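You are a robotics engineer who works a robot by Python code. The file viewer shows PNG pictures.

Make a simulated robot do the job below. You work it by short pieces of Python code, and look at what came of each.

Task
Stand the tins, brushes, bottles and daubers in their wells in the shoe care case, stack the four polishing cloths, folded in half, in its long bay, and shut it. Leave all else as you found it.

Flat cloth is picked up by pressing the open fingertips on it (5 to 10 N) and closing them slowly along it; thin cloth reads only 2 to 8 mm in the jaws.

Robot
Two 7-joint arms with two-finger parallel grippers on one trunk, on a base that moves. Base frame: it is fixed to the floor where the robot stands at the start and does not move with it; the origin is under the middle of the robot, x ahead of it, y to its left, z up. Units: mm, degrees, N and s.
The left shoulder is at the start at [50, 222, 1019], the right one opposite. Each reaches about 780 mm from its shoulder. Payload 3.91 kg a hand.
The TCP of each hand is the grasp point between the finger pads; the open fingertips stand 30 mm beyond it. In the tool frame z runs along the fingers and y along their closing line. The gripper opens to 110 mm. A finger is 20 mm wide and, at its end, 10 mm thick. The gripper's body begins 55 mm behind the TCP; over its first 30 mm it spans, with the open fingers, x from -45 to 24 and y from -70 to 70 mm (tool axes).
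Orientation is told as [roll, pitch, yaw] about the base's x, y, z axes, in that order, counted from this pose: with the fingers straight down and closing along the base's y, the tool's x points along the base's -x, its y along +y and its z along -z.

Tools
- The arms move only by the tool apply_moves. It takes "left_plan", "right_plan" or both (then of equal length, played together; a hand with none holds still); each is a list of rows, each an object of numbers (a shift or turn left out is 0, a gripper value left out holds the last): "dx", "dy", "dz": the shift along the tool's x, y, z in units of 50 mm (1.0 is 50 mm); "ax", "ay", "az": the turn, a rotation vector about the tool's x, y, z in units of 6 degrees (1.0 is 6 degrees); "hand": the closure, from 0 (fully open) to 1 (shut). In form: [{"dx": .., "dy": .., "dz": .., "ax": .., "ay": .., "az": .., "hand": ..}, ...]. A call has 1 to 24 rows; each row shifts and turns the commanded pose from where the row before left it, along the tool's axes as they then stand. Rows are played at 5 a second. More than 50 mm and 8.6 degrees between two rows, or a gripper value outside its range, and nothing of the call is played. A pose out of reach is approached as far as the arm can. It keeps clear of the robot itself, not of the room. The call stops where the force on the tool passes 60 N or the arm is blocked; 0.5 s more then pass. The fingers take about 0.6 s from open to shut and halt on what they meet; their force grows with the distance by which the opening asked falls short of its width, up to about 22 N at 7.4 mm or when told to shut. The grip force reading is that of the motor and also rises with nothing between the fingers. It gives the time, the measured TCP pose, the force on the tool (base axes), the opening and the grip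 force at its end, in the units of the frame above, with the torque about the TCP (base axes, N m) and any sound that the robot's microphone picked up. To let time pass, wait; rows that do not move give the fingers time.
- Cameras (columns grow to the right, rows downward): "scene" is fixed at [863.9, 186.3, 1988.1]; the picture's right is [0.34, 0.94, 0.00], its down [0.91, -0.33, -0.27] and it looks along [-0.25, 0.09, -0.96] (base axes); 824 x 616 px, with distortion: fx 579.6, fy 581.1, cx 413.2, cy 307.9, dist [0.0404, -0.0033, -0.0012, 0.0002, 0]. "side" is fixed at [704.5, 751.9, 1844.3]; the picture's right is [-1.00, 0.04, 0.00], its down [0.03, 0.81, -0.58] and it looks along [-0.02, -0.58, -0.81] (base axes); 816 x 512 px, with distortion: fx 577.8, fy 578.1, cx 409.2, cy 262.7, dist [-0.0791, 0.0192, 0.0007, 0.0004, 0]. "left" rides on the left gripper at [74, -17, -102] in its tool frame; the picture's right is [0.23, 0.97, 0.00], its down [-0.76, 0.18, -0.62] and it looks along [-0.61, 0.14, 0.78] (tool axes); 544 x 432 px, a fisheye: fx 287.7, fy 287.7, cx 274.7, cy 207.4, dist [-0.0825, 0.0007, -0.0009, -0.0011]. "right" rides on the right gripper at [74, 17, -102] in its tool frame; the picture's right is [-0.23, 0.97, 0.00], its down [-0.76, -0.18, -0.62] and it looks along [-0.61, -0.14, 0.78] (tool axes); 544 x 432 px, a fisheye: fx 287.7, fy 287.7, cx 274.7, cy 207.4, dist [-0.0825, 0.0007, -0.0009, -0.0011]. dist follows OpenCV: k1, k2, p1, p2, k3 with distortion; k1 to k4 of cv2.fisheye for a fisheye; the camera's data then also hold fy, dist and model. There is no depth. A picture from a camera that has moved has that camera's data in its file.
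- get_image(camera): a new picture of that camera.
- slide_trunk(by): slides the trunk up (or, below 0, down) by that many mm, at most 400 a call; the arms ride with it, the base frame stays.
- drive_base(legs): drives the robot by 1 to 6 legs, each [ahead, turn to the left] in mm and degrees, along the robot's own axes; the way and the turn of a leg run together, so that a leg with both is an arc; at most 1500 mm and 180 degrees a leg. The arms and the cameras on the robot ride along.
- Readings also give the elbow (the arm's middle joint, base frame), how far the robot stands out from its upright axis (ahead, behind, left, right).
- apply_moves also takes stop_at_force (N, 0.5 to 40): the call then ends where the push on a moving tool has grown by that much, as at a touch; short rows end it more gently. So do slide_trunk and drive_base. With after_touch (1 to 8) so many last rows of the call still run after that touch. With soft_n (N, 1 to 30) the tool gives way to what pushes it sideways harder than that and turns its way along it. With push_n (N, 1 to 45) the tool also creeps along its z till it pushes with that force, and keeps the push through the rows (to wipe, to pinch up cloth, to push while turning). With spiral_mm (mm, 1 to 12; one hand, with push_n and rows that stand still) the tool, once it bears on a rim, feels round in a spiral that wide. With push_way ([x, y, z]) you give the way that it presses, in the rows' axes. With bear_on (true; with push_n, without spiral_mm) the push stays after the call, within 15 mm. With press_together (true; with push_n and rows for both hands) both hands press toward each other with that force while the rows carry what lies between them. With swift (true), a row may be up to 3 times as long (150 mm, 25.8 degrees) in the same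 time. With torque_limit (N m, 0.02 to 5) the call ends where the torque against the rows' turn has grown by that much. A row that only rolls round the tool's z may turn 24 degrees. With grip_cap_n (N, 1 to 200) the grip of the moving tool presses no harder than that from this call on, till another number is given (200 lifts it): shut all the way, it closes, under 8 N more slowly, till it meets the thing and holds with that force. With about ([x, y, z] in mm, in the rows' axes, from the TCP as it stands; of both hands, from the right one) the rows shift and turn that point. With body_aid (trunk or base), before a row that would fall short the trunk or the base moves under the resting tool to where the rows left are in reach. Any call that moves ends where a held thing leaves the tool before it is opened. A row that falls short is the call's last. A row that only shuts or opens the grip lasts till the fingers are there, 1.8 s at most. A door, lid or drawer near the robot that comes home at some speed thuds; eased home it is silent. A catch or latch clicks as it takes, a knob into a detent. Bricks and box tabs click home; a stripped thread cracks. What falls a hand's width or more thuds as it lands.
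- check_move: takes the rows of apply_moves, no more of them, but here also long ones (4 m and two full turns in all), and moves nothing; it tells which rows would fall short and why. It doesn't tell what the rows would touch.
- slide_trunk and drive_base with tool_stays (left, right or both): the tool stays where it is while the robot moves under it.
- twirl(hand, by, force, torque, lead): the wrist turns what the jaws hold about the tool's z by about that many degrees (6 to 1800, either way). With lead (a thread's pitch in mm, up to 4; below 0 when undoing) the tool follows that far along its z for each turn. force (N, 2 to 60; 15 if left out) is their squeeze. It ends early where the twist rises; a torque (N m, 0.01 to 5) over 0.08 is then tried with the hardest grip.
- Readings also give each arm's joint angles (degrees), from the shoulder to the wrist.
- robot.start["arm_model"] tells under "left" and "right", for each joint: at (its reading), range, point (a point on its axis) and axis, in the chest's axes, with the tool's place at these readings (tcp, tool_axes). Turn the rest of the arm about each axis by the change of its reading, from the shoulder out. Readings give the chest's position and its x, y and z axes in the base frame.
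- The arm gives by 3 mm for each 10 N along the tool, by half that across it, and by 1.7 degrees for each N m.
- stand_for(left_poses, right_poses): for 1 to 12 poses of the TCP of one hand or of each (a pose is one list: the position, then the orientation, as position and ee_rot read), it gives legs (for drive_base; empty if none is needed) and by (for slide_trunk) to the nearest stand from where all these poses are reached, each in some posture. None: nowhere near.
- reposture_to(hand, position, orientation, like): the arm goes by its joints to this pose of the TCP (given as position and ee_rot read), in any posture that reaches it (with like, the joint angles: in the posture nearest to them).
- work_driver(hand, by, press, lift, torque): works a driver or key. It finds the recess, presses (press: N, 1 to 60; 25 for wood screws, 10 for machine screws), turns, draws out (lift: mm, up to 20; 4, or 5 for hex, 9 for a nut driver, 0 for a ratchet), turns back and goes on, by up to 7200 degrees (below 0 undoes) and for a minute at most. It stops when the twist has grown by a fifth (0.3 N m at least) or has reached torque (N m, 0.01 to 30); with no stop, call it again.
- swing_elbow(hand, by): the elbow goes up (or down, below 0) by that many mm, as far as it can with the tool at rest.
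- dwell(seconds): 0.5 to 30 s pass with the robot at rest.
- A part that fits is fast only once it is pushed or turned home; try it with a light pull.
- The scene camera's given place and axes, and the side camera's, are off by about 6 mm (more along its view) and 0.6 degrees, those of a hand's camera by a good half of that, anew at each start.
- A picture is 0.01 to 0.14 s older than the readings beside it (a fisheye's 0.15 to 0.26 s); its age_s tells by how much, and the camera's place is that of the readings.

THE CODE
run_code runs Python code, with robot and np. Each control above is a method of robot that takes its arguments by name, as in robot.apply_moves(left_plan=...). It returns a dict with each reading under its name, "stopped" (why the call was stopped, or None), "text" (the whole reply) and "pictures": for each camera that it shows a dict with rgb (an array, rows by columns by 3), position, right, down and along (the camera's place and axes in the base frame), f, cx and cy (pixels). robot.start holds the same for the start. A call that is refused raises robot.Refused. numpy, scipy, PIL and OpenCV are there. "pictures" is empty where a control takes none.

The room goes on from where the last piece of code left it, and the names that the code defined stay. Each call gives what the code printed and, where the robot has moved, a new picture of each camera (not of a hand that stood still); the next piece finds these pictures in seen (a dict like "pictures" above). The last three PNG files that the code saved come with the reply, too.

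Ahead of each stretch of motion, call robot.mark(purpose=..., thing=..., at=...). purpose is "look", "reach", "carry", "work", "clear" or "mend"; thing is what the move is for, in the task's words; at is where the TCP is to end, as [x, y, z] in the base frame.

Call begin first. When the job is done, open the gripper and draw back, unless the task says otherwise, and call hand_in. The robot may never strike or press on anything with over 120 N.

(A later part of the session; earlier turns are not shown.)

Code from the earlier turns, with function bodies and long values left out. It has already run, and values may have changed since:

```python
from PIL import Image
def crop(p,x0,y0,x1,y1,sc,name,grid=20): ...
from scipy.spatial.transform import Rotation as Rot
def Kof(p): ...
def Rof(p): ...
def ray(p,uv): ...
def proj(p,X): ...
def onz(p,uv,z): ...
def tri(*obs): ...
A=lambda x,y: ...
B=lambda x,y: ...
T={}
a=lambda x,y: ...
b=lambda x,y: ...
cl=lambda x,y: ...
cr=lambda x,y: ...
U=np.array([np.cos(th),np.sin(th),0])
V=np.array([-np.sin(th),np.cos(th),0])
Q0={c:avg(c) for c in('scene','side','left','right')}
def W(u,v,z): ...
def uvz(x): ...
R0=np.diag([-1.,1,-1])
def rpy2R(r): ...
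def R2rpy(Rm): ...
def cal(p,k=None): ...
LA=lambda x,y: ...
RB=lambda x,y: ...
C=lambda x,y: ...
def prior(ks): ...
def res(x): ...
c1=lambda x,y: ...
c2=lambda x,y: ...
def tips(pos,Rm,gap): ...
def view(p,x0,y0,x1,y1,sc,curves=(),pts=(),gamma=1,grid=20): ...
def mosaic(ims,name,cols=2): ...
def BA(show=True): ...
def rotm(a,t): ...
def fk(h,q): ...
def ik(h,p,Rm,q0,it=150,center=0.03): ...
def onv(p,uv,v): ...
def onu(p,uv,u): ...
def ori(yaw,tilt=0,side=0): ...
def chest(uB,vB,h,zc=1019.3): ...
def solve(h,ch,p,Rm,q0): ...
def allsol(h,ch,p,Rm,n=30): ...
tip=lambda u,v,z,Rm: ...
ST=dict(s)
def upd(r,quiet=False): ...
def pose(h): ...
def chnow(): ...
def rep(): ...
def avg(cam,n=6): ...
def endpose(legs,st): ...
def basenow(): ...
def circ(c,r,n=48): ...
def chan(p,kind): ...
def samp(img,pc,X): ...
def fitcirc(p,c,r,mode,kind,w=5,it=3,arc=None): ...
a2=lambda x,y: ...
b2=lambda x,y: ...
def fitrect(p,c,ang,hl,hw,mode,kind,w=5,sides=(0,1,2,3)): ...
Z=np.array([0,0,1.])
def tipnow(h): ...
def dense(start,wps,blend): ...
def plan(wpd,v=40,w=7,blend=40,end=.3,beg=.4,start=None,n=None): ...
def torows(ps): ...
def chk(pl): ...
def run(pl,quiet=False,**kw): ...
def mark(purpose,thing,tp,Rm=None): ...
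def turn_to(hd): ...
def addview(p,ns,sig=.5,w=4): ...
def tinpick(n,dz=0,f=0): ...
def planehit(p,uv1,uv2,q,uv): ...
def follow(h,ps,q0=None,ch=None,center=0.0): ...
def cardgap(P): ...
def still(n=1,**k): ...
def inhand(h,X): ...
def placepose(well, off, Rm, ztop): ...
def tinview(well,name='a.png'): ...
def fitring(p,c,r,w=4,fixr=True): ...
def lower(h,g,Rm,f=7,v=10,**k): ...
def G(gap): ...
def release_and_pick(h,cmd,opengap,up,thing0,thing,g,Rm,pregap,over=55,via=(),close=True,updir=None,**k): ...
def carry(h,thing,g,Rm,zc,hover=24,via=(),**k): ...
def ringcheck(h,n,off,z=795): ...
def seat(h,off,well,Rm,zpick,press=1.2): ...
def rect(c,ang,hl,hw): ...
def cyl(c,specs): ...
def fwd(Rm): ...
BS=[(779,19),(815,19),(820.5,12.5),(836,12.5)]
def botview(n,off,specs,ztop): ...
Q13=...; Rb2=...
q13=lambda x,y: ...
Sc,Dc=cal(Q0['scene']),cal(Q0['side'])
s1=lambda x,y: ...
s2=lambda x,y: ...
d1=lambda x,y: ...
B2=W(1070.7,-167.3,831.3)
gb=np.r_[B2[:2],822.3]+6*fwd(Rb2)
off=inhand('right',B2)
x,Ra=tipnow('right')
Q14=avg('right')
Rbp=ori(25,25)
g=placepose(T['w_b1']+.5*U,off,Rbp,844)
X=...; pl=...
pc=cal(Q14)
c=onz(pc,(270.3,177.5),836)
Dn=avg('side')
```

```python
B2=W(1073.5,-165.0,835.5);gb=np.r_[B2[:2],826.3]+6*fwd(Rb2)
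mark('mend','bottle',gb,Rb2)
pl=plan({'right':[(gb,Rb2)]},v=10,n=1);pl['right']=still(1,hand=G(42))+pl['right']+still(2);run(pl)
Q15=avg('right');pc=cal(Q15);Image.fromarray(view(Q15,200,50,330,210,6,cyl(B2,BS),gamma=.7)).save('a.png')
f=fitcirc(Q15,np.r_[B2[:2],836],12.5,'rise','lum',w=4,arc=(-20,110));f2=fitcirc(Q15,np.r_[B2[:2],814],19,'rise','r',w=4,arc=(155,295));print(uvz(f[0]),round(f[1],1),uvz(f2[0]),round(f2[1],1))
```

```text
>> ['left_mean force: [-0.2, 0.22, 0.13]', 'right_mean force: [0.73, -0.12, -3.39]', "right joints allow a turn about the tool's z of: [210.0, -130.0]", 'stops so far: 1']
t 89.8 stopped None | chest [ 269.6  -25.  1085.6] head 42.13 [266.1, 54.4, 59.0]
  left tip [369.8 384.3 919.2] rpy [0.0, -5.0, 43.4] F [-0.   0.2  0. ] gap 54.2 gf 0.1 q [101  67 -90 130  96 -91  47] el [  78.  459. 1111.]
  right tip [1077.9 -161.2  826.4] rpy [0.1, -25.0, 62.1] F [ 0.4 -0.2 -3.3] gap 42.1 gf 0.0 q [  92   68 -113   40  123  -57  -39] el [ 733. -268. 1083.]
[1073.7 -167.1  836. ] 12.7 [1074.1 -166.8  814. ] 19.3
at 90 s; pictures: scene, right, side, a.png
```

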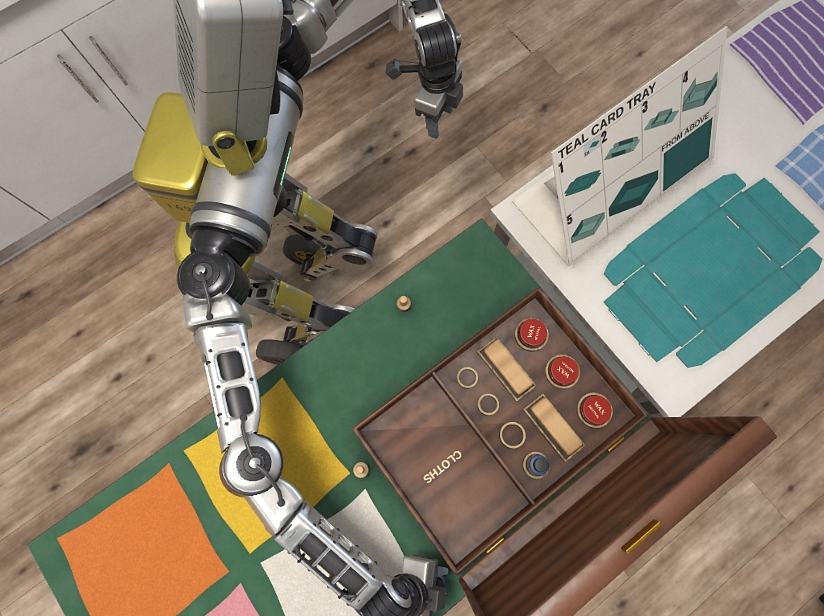

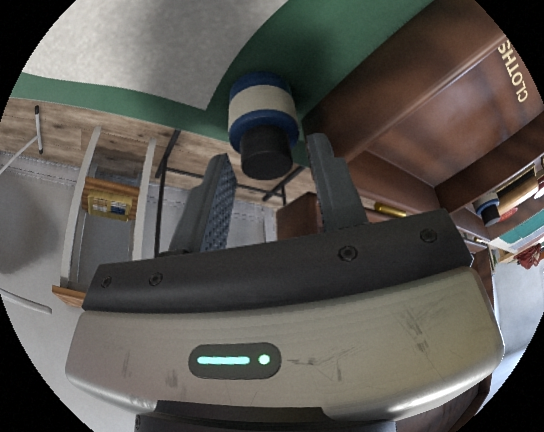

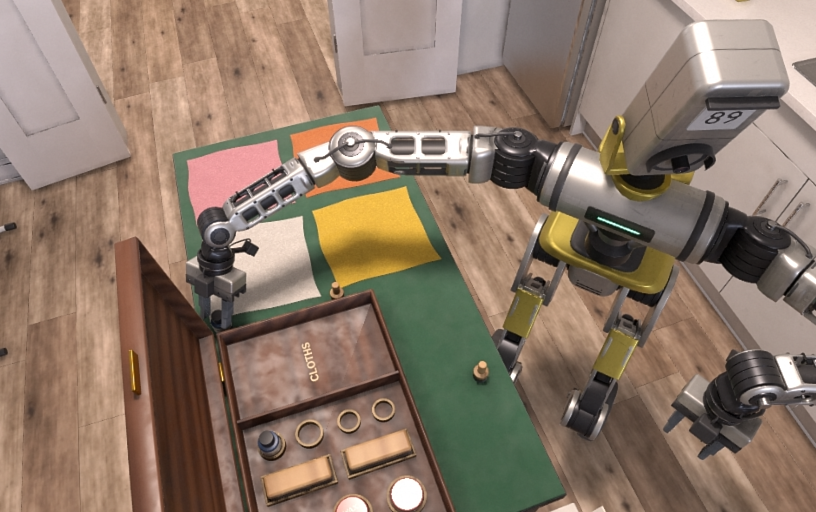

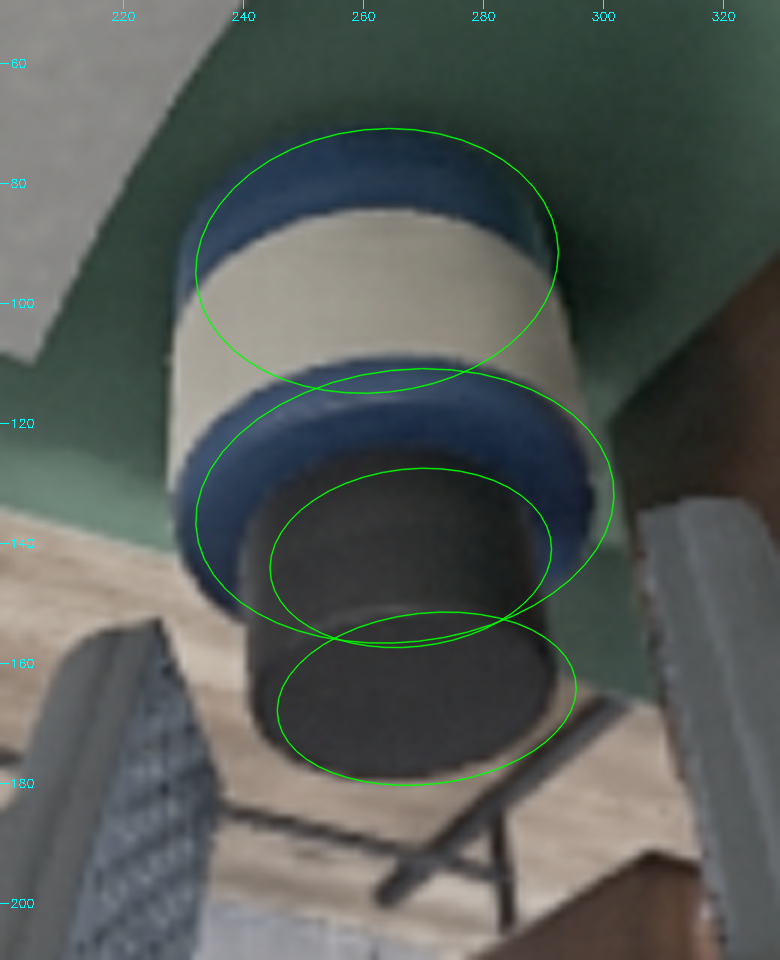

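```python
B2=W(1073.2,-167.4,836)
run({'right':still(1,hand=1.)})
off=inhand('right',B2);print(off);off[1]=0;x,Ra=tipnow('right');zp=x[2]
g=placepose(T['w_b1']+.5*U,off,Rbp,844)
if 21<ST['right_finger_gap']<28:
    mark('carry','bottle',g,Rbp)
    pl=plan({'right':[(x+68*Z-12*U,Ra),(W(990,-110,897),ori(38,25)),(np.r_[g[:2],897],Rbp),(g+24*Z,Rbp)]},blend=25);c_=chk(pl);print(c_)
    if 'short' not in c_:
        pl['right']+=still(1);run(pl);p,X,f=botview('w_b1',off,BS,836)
        f=fitring(p,np.r_[T['w_b1'][:2],797],23.5);print(uvz(f[0]))
        f2=fitcirc(p,X-22*Z,19,'rise','r',w=4,arc=(135,275));print(uvz(f2[0]),f2[1])
```

```text
>> ['left_mean force: [-0.22, 0.22, 0.1]', 'right_mean force: [0.53, -0.08, -3.2]', "right joints allow a turn about the tool's z of: [210.0, -130.0]", 'stops so far: 1']
t 90.4 stopped None | chest [ 269.6  -25.  1085.6] head 42.13 [266.1, 54.4, 59.0]
  left tip [369.8 384.3 919.2] rpy [0.0, -5.0, 43.4] F [-0.2  0.3  0.1] gap 54.2 gf 0.0 q [101  67 -90 130  96 -91  47] el [  78.  459. 1111.]
  right tip [1077.8 -160.8  826.3] rpy [0.1, -25.0, 62.1] F [ 0.6 -0.3 -3.2] gap 24.2 gf 22.3 q [  92   68 -113   40  123  -57  -39] el [ 733. -268. 1083.]
[  3.1  -1.4 -12.1]
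every row is in reach
  >> ["right joints allow a turn about the tool's z of: [120.0, -220.0]", 'stops so far: 1']
t 93.4 stopped None | chest [ 269.6  -25.  1086. ] head 42.13 [266.1, 54.4, 59.0]
  left tip [369.8 384.3 919.1] rpy [0.0, -5.0, 43.4] F [0.2 0.3 0.1] gap 54.2 gf 0.1 q [101  67 -90 130  96 -91  47] el [  78.  459. 1111.]
  right tip [962.  122.7 856.8] rpy [-0.5, -25.1, 42.4] F [ 0.9  0.1 -1.9] gap 24.2 gf 21.8 q [ 105   46 -121   76   85  -56   50] el [ 750. -163. 1132.]
held [954.8 119.4 866.5] well [953.8 118.8 797.7] seen (array([956.1, 119.1, 795. ]), array([0.5, 0.1]))
[955.  118.7 797. ]
[956.2 119.3 844.5] 19.305994425358552
at 93 s; pictures: scene, right, side, a.png
```

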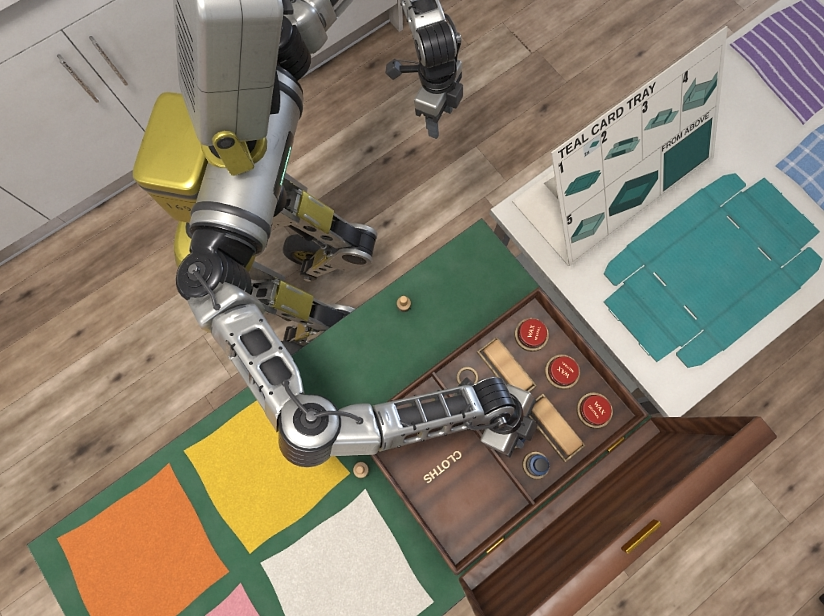

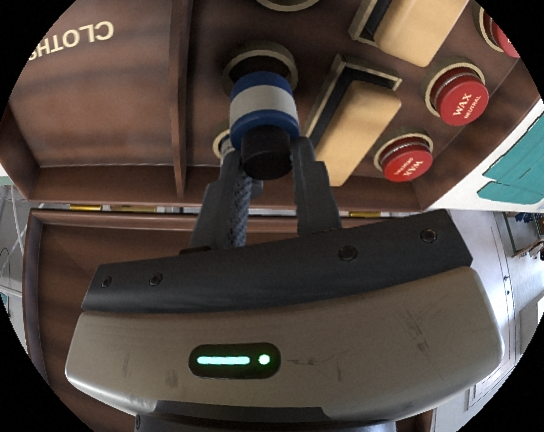

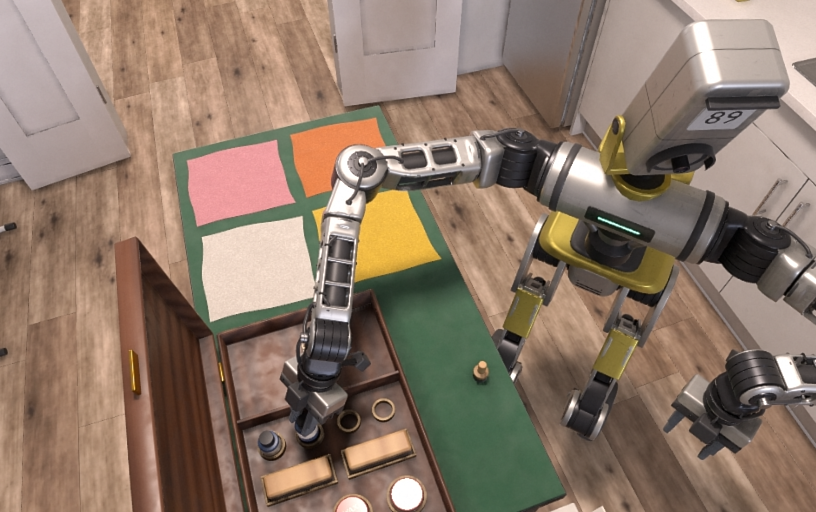

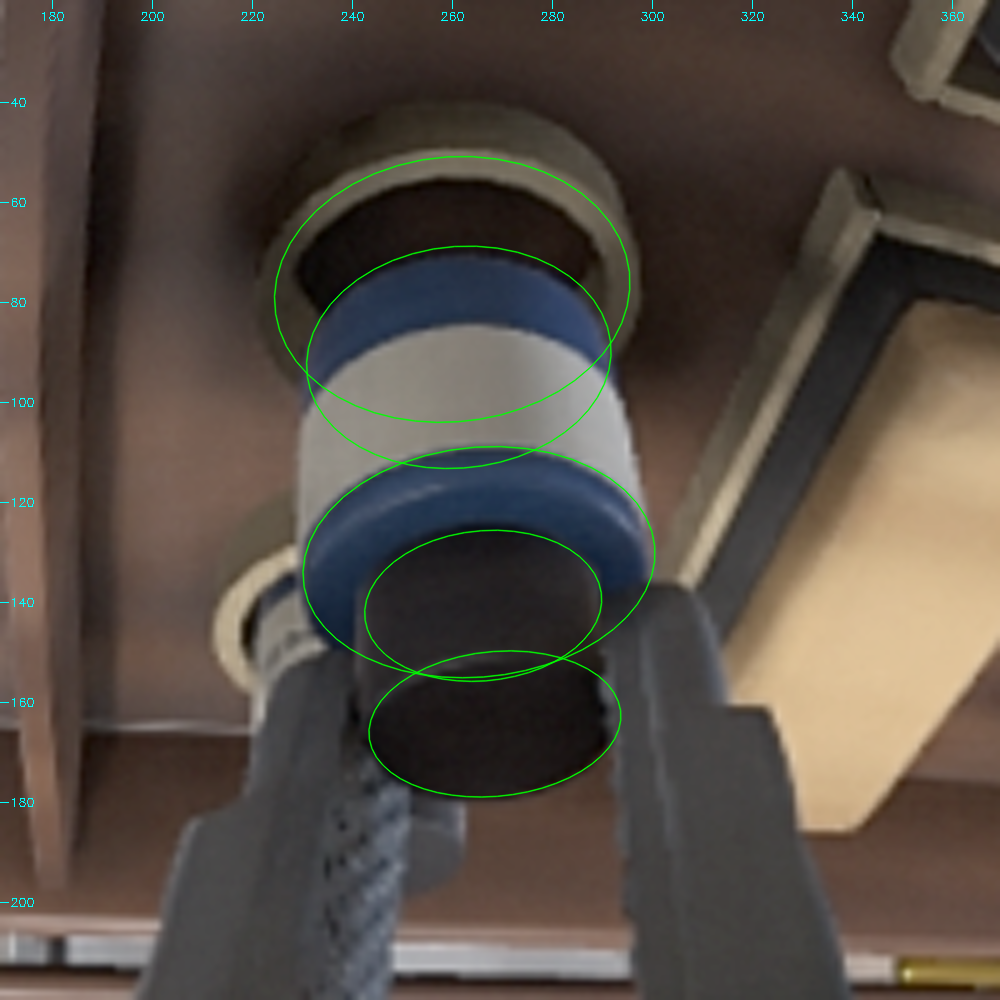

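```python
ok,cmd=seat('right',off,W(954.4,118.8,0),Rbp,zp)
DS=[(779,14),(801,15),(831,7.5)]
if ok:
    Rd=ori(60,0);gd=np.r_[T['dau2'][:2],811]
    pl=release_and_pick('right',cmd,42,42,'bottle','dauber',gd,Rd,34,over=58,close=True)
    Q16=avg('right');x,Ra=tipnow('right');zp=x[2];off=inhand('right',np.r_[T['dau2'][:2],831]);print(off);off[1]=0
    Image.fromarray(view(Q16,190,70,350,230,6,cyl(x+Ra@off,DS),gamma=.8)).save('a.png')
```

```text
>> ['left_mean force: [0.07, 0.25, 0.14]', 'right_mean force: [0.72, 0.21, -0.64]', "right joints allow a turn about the tool's z of: [120.0, -220.0]", 'stops so far: 1']
t 95.0 stopped None | chest [ 269.4  -25.1 1086. ] head 42.13 [266.1, 54.4, 59.0]
  left tip [369.8 384.3 919.2] rpy [0.0, -5.1, 43.4] F [0.2 0.2 0.2] gap 54.2 gf 0.0 q [101  67 -90 130  96 -91  47] el [  78.  459. 1111.]
  right tip [960.8 122.1 834.3] rpy [0.0, -24.9, 41.7] F [ 0.8 -0.1 -0.5] gap 24.2 gf 22.1 q [ 102   46 -121   76   84  -54   52] el [ 752. -162. 1122.]
seated 8.0
  >> ['left_mean force: [0.07, 0.26, 0.12]', 'right_mean force: [1.17, 0.49, -1.02]', "right joints allow a turn about the tool's z of: [120.0, -220.0]", 'stops so far: 1']
  >> ["right joints allow a turn about the tool's z of: [170.0, -160.0]", 'stops so far: 1']
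t 98.9 stopped None | chest [ 269.6  -25.  1085.4] head 42.13 [266.1, 54.4, 59.0]
  left tip [369.9 384.3 919.2] rpy [0.0, -5.1, 43.4] F [ 1.  -0.1  0.5] gap 54.2 gf 0.1 q [101  67 -90 130  96 -91  47] el [  78.  459. 1111.]
  right tip [ 822.4 -160.9  811.1] rpy [0.2, 0.0, 76.7] F [ 0.   1.5 -0.5] gap 14.8 gf 22.1 q [ 117   97 -125  109   84  -84   -4] el [ 645. -387. 1065.]
[ -1.1  -1.4 -19.9]
at 99 s; pictures: scene, right, side, a.png
```

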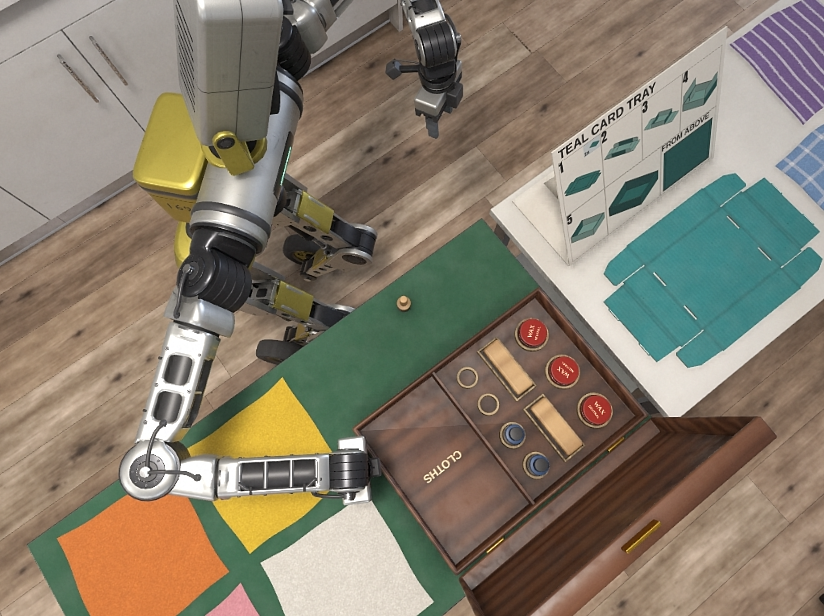

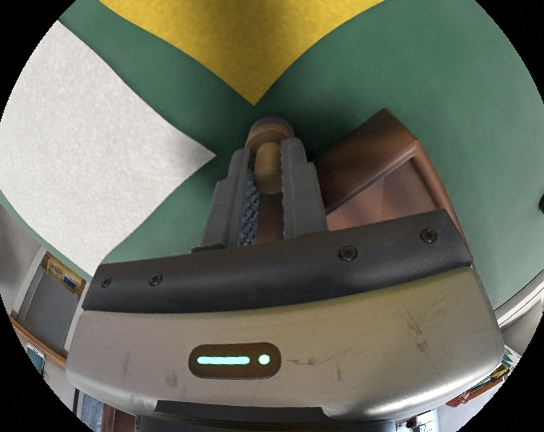

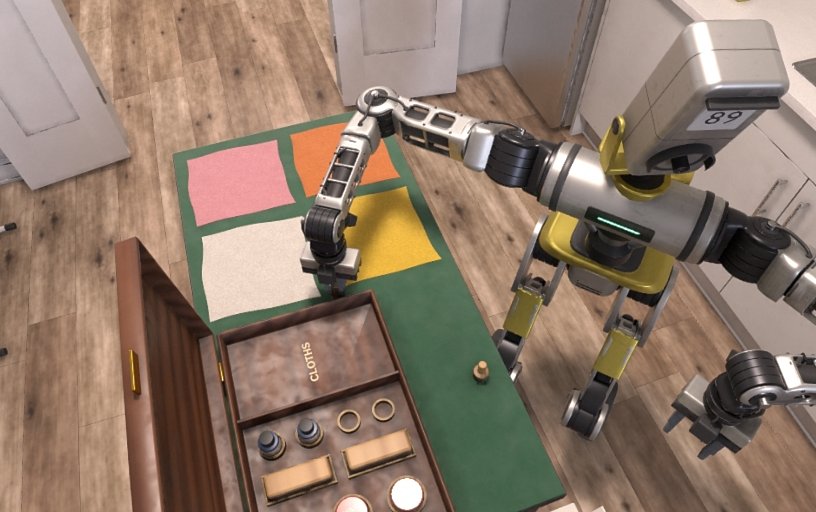

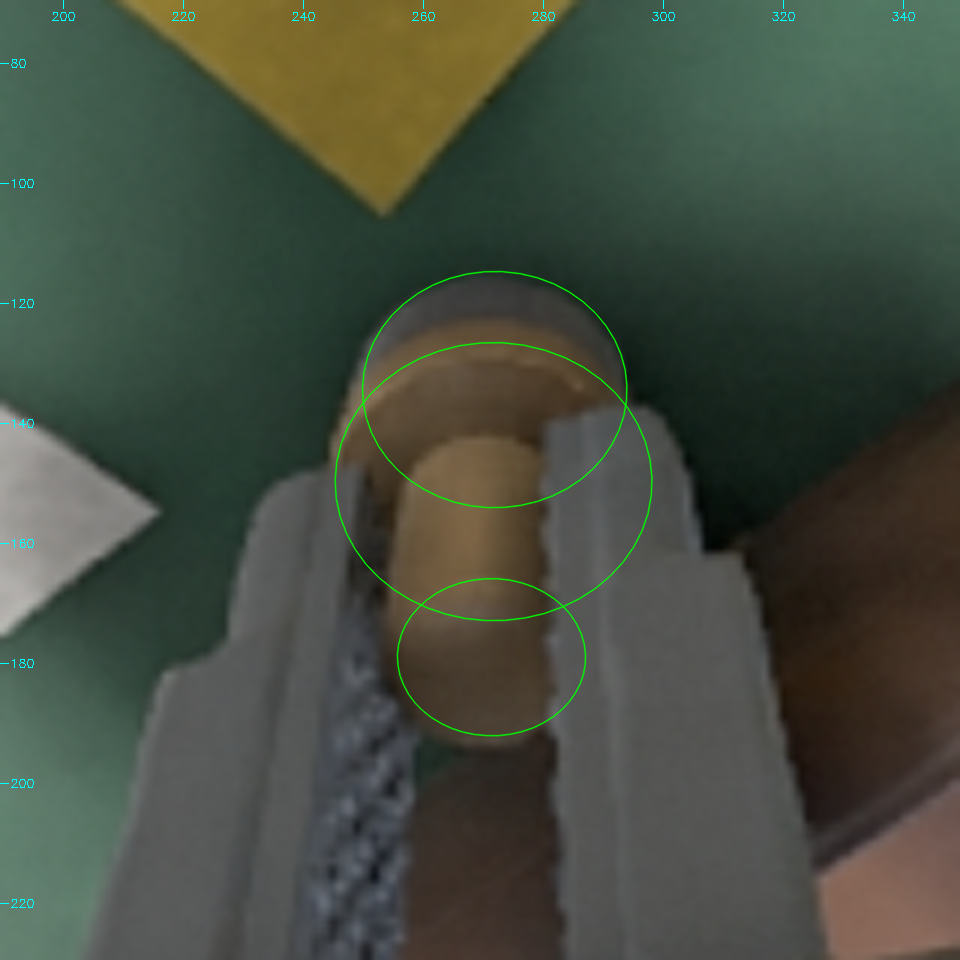

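```python
Rdp=ori(30,0);g=placepose(T['w_d2']+.6*U,off,Rdp,839)
_carry=carry
def carry(h,thing,g,Rm,zc,hover=24,via=(),**k):
    x,Ra=tipnow(h);mark('carry',thing,g,Rm)
    pl=plan({h:[(np.r_[x[:2],zc],Ra)]+list(via)+[(np.r_[g[:2],zc],Rm),(g+hover*Z,Rm)]},blend=k.pop('blend',30),**k);c_=chk(pl)
    if 'short' in c_: print(c_);return None
    pl[h]+=still(1);return run(pl)
carry('right','dauber',g,Rdp,884,hover=26,blend=25);p,X,f=botview('w_d2',off,DS,831)
f=fitring(p,np.r_[T['w_d2'][:2],797],19.5);print(uvz(f[0]))
```

```text
>> ["right joints allow a turn about the tool's z of: [140.0, -210.0]", 'stops so far: 1']
t 101.7 stopped None | chest [ 269.6  -25.  1086.2] head 42.13 [266.1, 54.4, 59.0]
  left tip [369.8 384.3 919.1] rpy [0.0, -5.0, 43.4] F [0.7 0.3 0.1] gap 54.2 gf 0.0 q [101  67 -90 130  96 -91  47] el [  78.  459. 1111.]
  right tip [876.6 119.4 844.9] rpy [0.2, 0.0, 47.2] F [ 1.1 -1.2 -2.3] gap 14.8 gf 21.6 q [ 102   41 -115   70  105  -77   37] el [ 751. -133. 1126.]
held [877.7 119.9 864.8] well [877.5 119.1 797.5] seen (array([878. , 118.7, 795. ]), array([0.5, 0.1]))
[877.5 118.6 797. ]
at 102 s; pictures: scene, right, side, a.png
```

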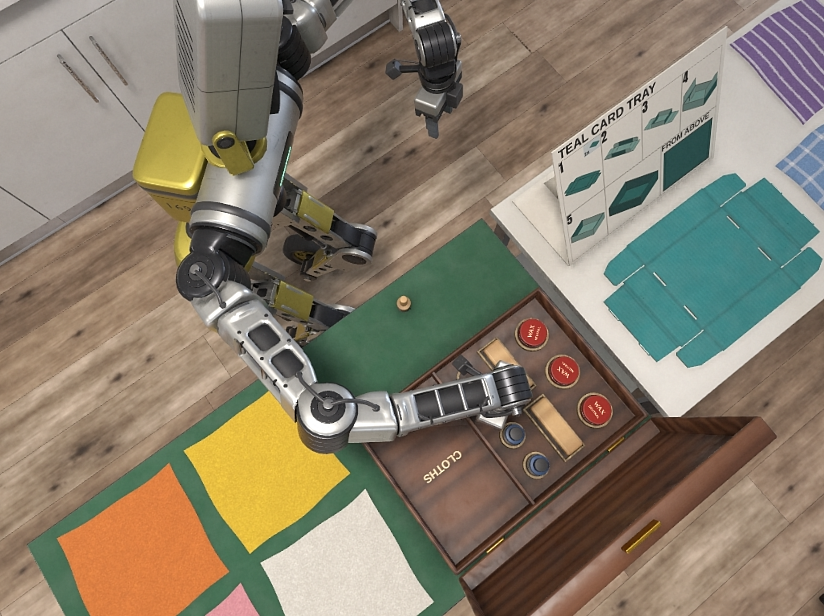

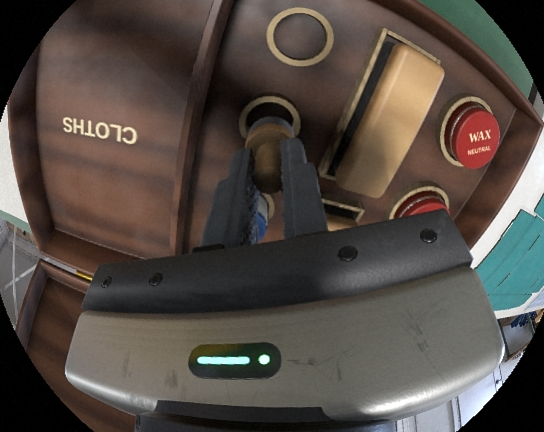

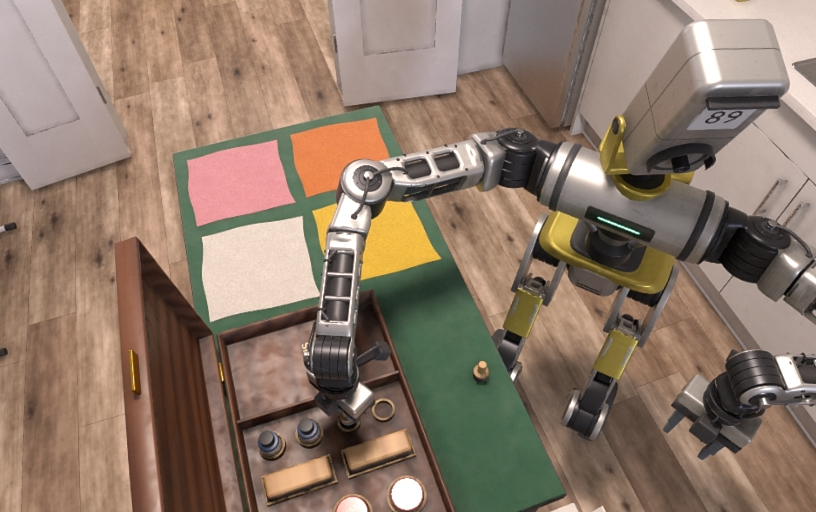

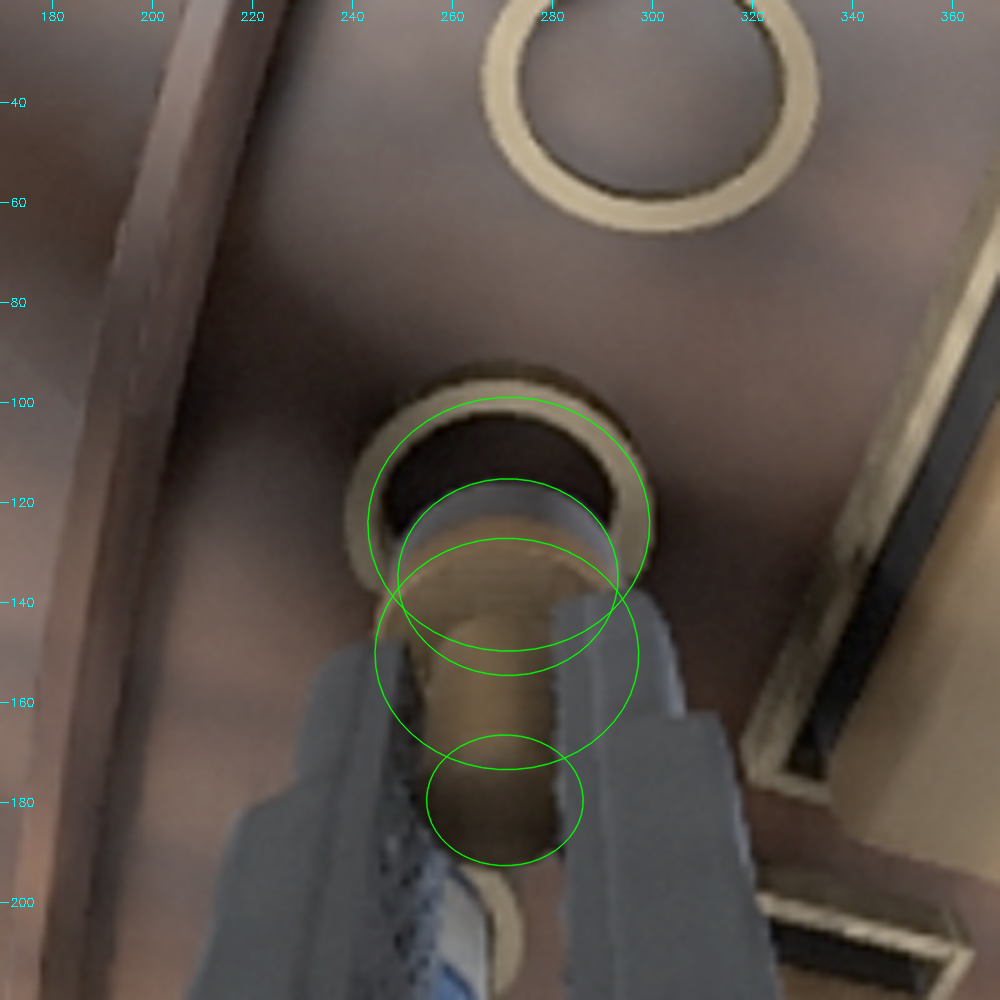

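```python
ok,cmd=seat('right',off,W(877.5,119.2,0),Rdp,zp)
if ok:
    Rd=ori(40,0);gd=np.r_[T['dau1'][:2],811]
    pl=release_and_pick('right',cmd,32,52,'dauber','dauber',gd,Rd,34,over=56,close=True)
    x,Ra=tipnow('right');zp=x[2];off=inhand('right',np.r_[T['dau1'][:2]+.5*U[:2],831]);print(off);off[1]=0
    if 12<ST['right_finger_gap']<18:
        g=placepose(T['w_d1']+.3*U,off,Rdp,839)
        carry('right','dauber',g,Rdp,884,hover=26,blend=25);p,X,f=botview('w_d1',off,DS,831)
        f=fitring(p,np.r_[T['w_d1'][:2],797],19.5);print(uvz(f[0]))
```

```text
>> ['left_mean force: [0.55, 0.41, 0.28]', 'right_mean force: [0.47, 1.21, -2.9]', "right joints allow a turn about the tool's z of: [140.0, -210.0]", 'stops so far: 1']
t 103.5 stopped None | chest [ 269.6  -25.  1086.2] head 42.13 [266.1, 54.4, 59.0]
  left tip [369.8 384.3 919.2] rpy [0.0, -5.0, 43.4] F [0.8 0.1 0.4] gap 54.2 gf 0.1 q [101  67 -90 130  96 -91  47] el [  78.  459. 1111.]
  right tip [876.7 118.3 818.7] rpy [0.0, -0.1, 46.8] F [ 0.7  1.  -2.9] gap 14.8 gf 22.2 q [  99   41 -116   69  104  -74   38] el [ 751. -131. 1113.]
seated 7.6
  >> ['left_mean force: [0.56, 0.41, 0.29]', 'right_mean force: [0.45, 1.2, -2.79]', "right joints allow a turn about the tool's z of: [140.0, -210.0]", 'stops so far: 1']
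  >> ["right joints allow a turn about the tool's z of: [80.0, -250.0]", 'stops so far: 1']
t 107.2 stopped None | chest [ 269.6  -25.  1084.5] head 42.13 [266.1, 54.4, 59.0]
  left tip [369.8 384.3 919.2] rpy [0.0, -5.0, 43.4] F [0.7 0.1 0. ] gap 54.2 gf 0.2 q [101  67 -90 130  96 -92  47] el [  78.  459. 1110.]
  right tip [604.9 109.6 810.6] rpy [-0.1, 0.0, 57.0] F [-0.9  0.5 -0.1] gap 14.4 gf 21.9 q [ 106   37 -119  124   90  -67   86] el [ 745. -116. 1144.]
[ -0.2  -0.3 -20.4]
  >> ["right joints allow a turn about the tool's z of: [120.0, -220.0]", 'stops so far: 1']
t 109.8 stopped None | chest [ 269.6  -25.  1085.7] head 42.13 [266.1, 54.4, 59.0]
  left tip [369.8 384.3 919.2] rpy [0.0, -5.0, 43.4] F [ 0.8 -1.   0.1] gap 54.2 gf 0.0 q [101  67 -90 130  96 -91  47] el [  78.  459. 1111.]
  right tip [809.6 118.9 844.9] rpy [0.0, -0.3, 47.1] F [ 2.1 -1.3  0.5] gap 14.4 gf 21.9 q [ 106   44 -117   88  102  -74   52] el [ 749. -155. 1137.]
held [809.7 119.  865.3] well [809.5 119.3 797.5] seen (array([811.8, 118.6, 795. ]), array([0.5, 0.1]))
[811.2 118.5 797. ]
at 110 s; pictures: scene, right, side, a.png
```

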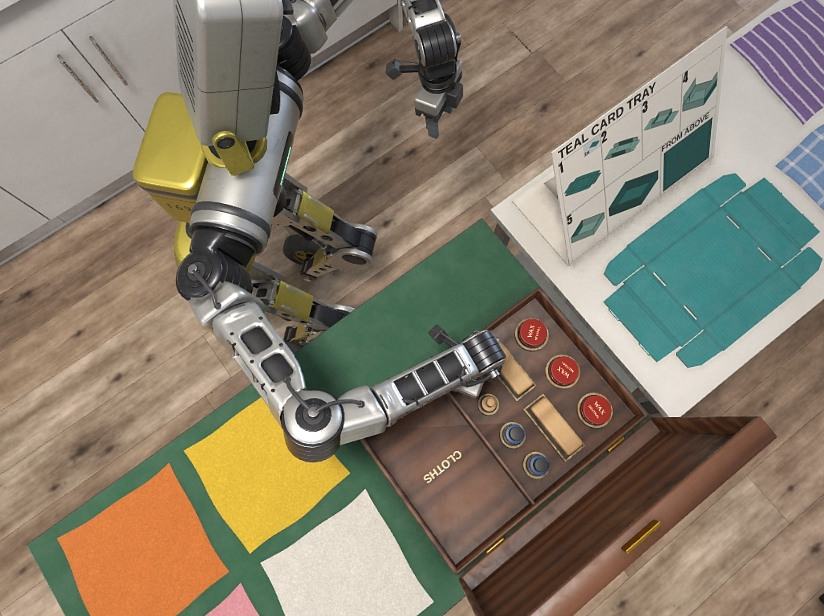

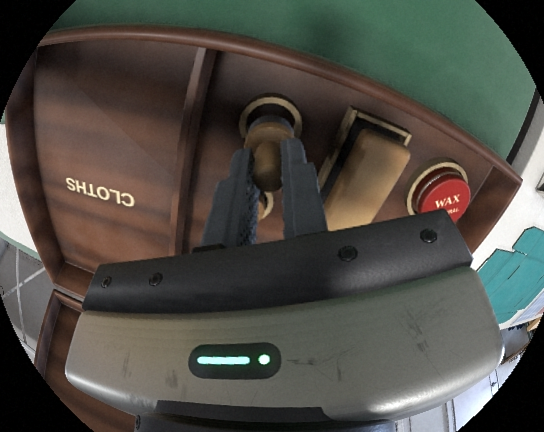

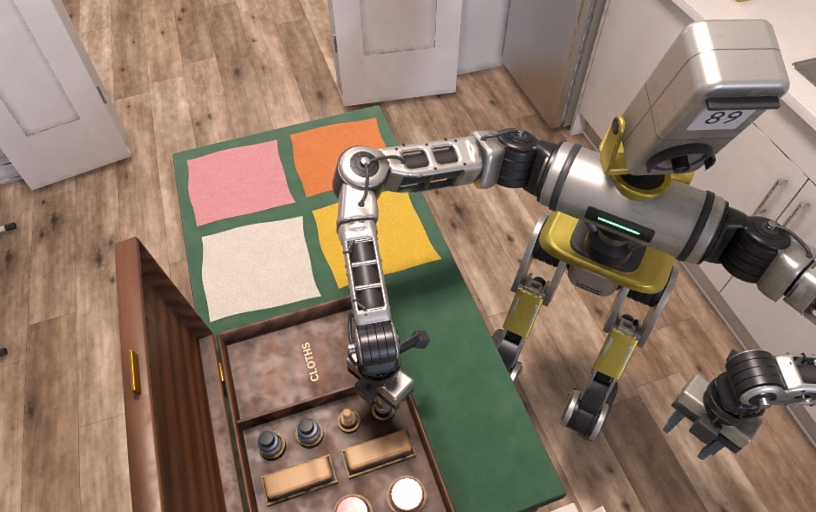

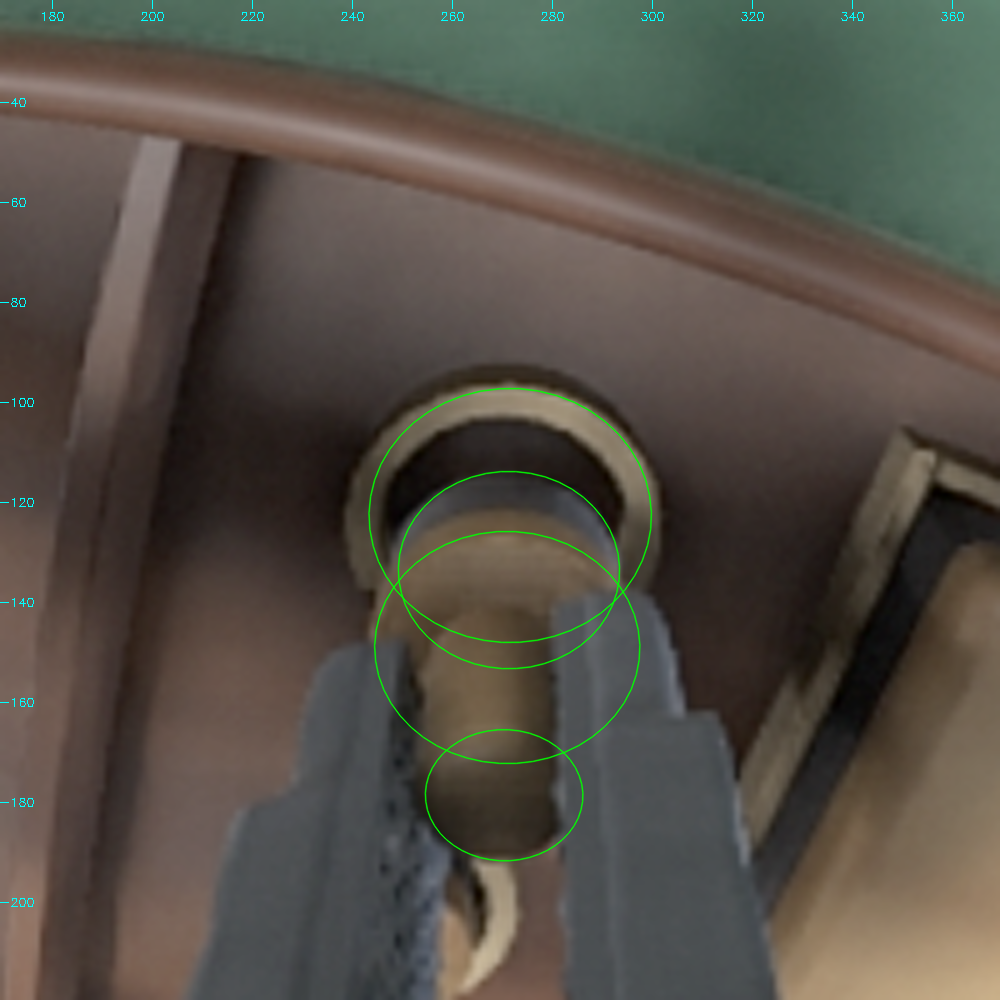

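```python
ok,cmd=seat('right',off,W(810.5,119.1,0),Rdp,zp)
def ori2(yaw,tilt=0,side=0):
    return Rot.from_euler('z',17+yaw,degrees=True).as_matrix()@Rot.from_euler('x',side,degrees=True).as_matrix()@Rot.from_euler('y',-tilt,degrees=True).as_matrix()@R0
def pair(u,v,z,yaw,t=0,sd=0,sp=92,tl=None):
    d=np.cos(np.radians(yaw))*U+np.sin(np.radians(yaw))*V;c=W(u,v,z)
    return {'left':(c-sp*d,ori2(yaw,t if tl is None else tl,sd)),'right':(c+sp*d,ori2(yaw,t,sd))}
def wristm(h,ch,x,Rm):
    c,Rc=ch;w=Rc.T@(x-220*Rm[:,2]-c)-np.array([50,222*(1 if h=='left' else -1),0]);inw=-w[1] if h=='left' else w[1]
    return np.linalg.norm(w),inw
def margin(ch,prs):
    m=1e9
    for pr in prs:
        for h in pr:
            d,inw=wristm(h,ch,*pr[h]);m=min(m,578-d,d-235)
            if inw>87:
                rad=np.sqrt(max(d*d-inw*inw,0));m=min(m,285-np.hypot(inw-87,max(rad-285,0)))
    return m
def best(vB,prs,zc=1060,uB=267):
    hs=np.arange(-60,61,1.);ms=[margin(chest(uB,vB,h_,zc),prs) for h_ in hs];i=np.argmax(ms);return int(hs[i]),round(ms[i])
for vB in(-120,-150,-180,-210,-240,-270):
    row=[vB]
    for t,sd in((20,25),(28,25),(28,35)):
        row.append(('place',t,sd,best(vB,[pair(903,50,955,0,t,sd),pair(903,50,890,0,t,sd),pair(903,-45,797,0,t,sd)])))
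    for t in(0,10,20): row.append(('or',t,best(vB,[pair(696,-581,780,-90,t)])))
    row.append(('ye',best(vB,[pair(695,-303,780,-90,0)])))
    print(row)
```

```text
>> ['left_mean force: [1.18, -0.64, 0.12]', 'right_mean force: [0.12, 0.83, 0.3]', "right joints allow a turn about the tool's z of: [120.0, -220.0]", 'stops so far: 1']
t 111.6 stopped None | chest [ 269.4  -25.1 1085.7] head 42.13 [266.1, 54.4, 59.0]
  left tip [369.8 384.3 919.2] rpy [0.0, -5.1, 43.4] F [ 0.8 -1.   0. ] gap 54.2 gf 0.1 q [101  67 -90 130  96 -91  47] el [  78.  459. 1111.]
  right tip [809.8 118.8 818.6] rpy [-0.2, 0.2, 46.6] F [0.3 0.7 0.2] gap 14.4 gf 22.0 q [ 102   44 -117   87  100  -72   52] el [ 751. -149. 1125.]
seated 8.0
[-120, ('place', 20, 25, (18, -32)), ('place', 28, 25, (18, -9)), ('place', 28, 35, (14, -9)), ('or', 0, (-32, -32)), ('or', 10, (-30, -7)), ('or', 20, (-29, 16)), ('ye', (-15, 130))]
[-150, ('place', 20, 25, (22, -31)), ('place', 28, 25, (22, -9)), ('place', 28, 35, (18, -9)), ('or', 0, (-31, -12)), ('or', 10, (-29, 14)), ('or', 20, (-27, 37)), ('ye', (-13, 144))]
[-180, ('place', 20, 25, (26, -34)), ('place', 28, 25, (26, -11)), ('place', 28, 35, (22, -10)), ('or', 0, (-29, 8)), ('or', 10, (-27, 33)), ('or', 20, (-25, 56)), ('ye', (-11, 152))]
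[-210, ('place', 20, 25, (29, -35)), ('place', 28, 25, (29, -14)), ('place', 28, 35, (25, -12)), ('or', 0, (-28, 28)), ('or', 10, (-26, 52)), ('or', 20, (-23, 72)), ('ye', (-8, 162))]
[-240, ('place', 20, 25, (33, -40)), ('place', 28, 25, (33, -16)), ('place', 28, 35, (29, -12)), ('or', 0, (-26, 48)), ('or', 10, (-24, 70)), ('or', 20, (-21, 89)), ('ye', (-5, 169))]
[-270, ('place', 20, 25, (36, -43)), ('place', 28, 25, (37, -22)), ('place', 28, 35, (33, -16)), ('or', 0, (-24, 65)), ('or', 10, (-22, 87)), ('or', 20, (-19, 104)), ('ye', (-3, 169))]
at 112 s; pictures: scene, right, side
```

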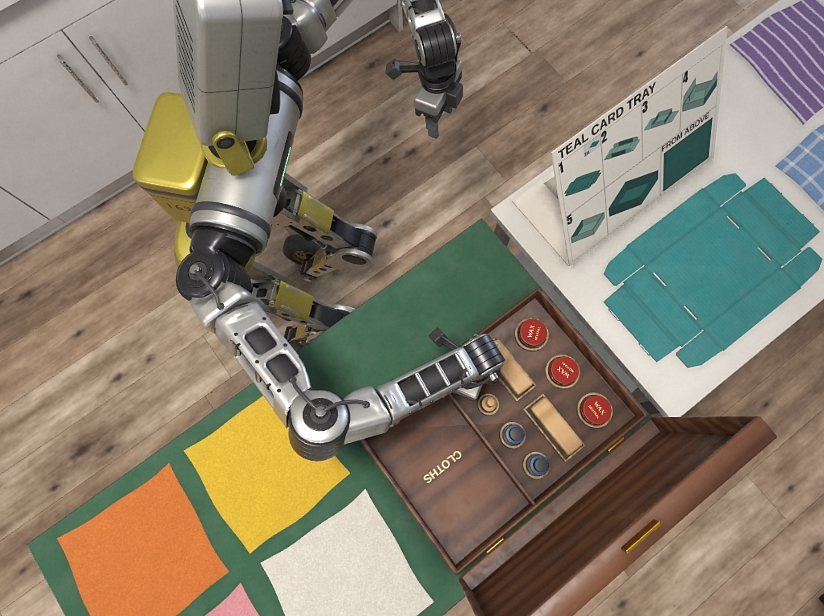

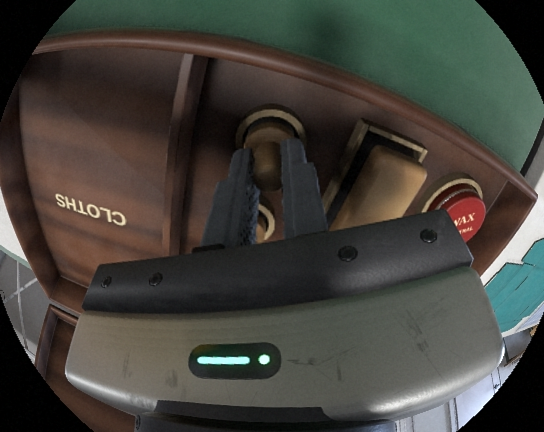

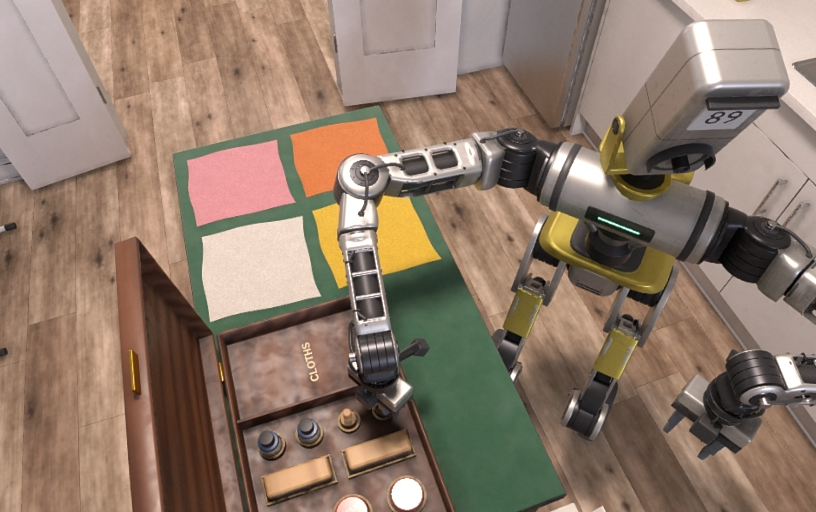

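```python
def pair(u,v,z,yaw,tl=0,tr=0,sl=0,sr=0,sp=90):
    d=np.cos(np.radians(yaw))*U+np.sin(np.radians(yaw))*V;c=W(u,v,z)
    return {'left':(c-sp*d,ori2(yaw,tl,sl)),'right':(c+sp*d,ori2(yaw,tr,sr))}
for vB in(-150,-180,-210,-240):
    for t in(20,25,30):
        row=[vB,t]
        for (sl0,sr0,sl1,sr1) in((20,35,20,25),(10,35,10,25),(0,35,0,25),(0,25,0,15),(20,40,10,20)):
            row.append(best(vB,[pair(898,50,950,0,t,t,sl0,sr0),pair(898,50,885,0,t,t,sl0,sr0),pair(898,-45,797,0,t,t,sl1,sr1)],zc=1040))
        print(row)
for vB in(-150,-180,-210,-240):
    for t in(0,15,25):
        x=[]
        for nm,(u,v) in(('white',(875,-303)),('pink',(872,-582))):
            Rm=ori(-10 if nm=='pink' else 0,t);x.append((nm,best(vB,[{'right':(W(u,v,780),Rm)}],1040)))
        print(vB,t,x)
```

```text
[-150, 20, (21, -13), (24, -3), (26, 6), (28, -5), (23, 2)]
[-150, 25, (21, 1), (24, 11), (26, 21), (28, 9), (23, 17)]
[-150, 30, (21, 13), (24, 24), (26, 34), (28, 21), (23, 30)]
[-180, 20, (25, -13), (27, -4), (29, 4), (31, -7), (26, 0)]
[-180, 25, (25, 2), (27, 10), (29, 18), (31, 7), (26, 14)]
[-180, 30, (25, 15), (27, 22), (29, 30), (31, 20), (26, 26)]
[-210, 20, (28, -16), (30, -8), (32, 0), (34, -12), (29, -3)]
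[-210, 25, (28, -2), (30, 6), (32, 13), (34, 2), (30, 11)]
[-210, 30, (29, 11), (31, 19), (32, 25), (34, 14), (30, 25)]
[-240, 20, (32, -20), (33, -12), (35, -5), (37, -18), (32, -7)]
[-240, 25, (32, -4), (34, 2), (35, 8), (37, -5), (33, 8)]
[-240, 30, (32, 8), (34, 16), (35, 20), (37, 8), (33, 21)]
-150 0 [('white', (53, 171)), ('pink', (42, 61))]
-150 15 [('white', (28, 171)), ('pink', (40, 111))]
-150 25 [('white', (18, 171)), ('pink', (38, 141))]
-180 0 [('white', (51, 171)), ('pink', (44, 78))]
-180 15 [('white', (29, 170)), ('pink', (42, 128))]
-180 25 [('white', (19, 171)), ('pink', (40, 159))]
-210 0 [('white', (51, 171)), ('pink', (46, 94))]
-210 15 [('white', (30, 171)), ('pink', (44, 145))]
-210 25 [('white', (21, 170)), ('pink', (52, 171))]
-240 0 [('white', (52, 171)), ('pink', (48, 109))]
-240 15 [('white', (32, 171)), ('pink', (46, 161))]
-240 25 [('white', (23, 171)), ('pink', (25, 171))]
at 112 s; pictures: none, as the robot has not moved
```

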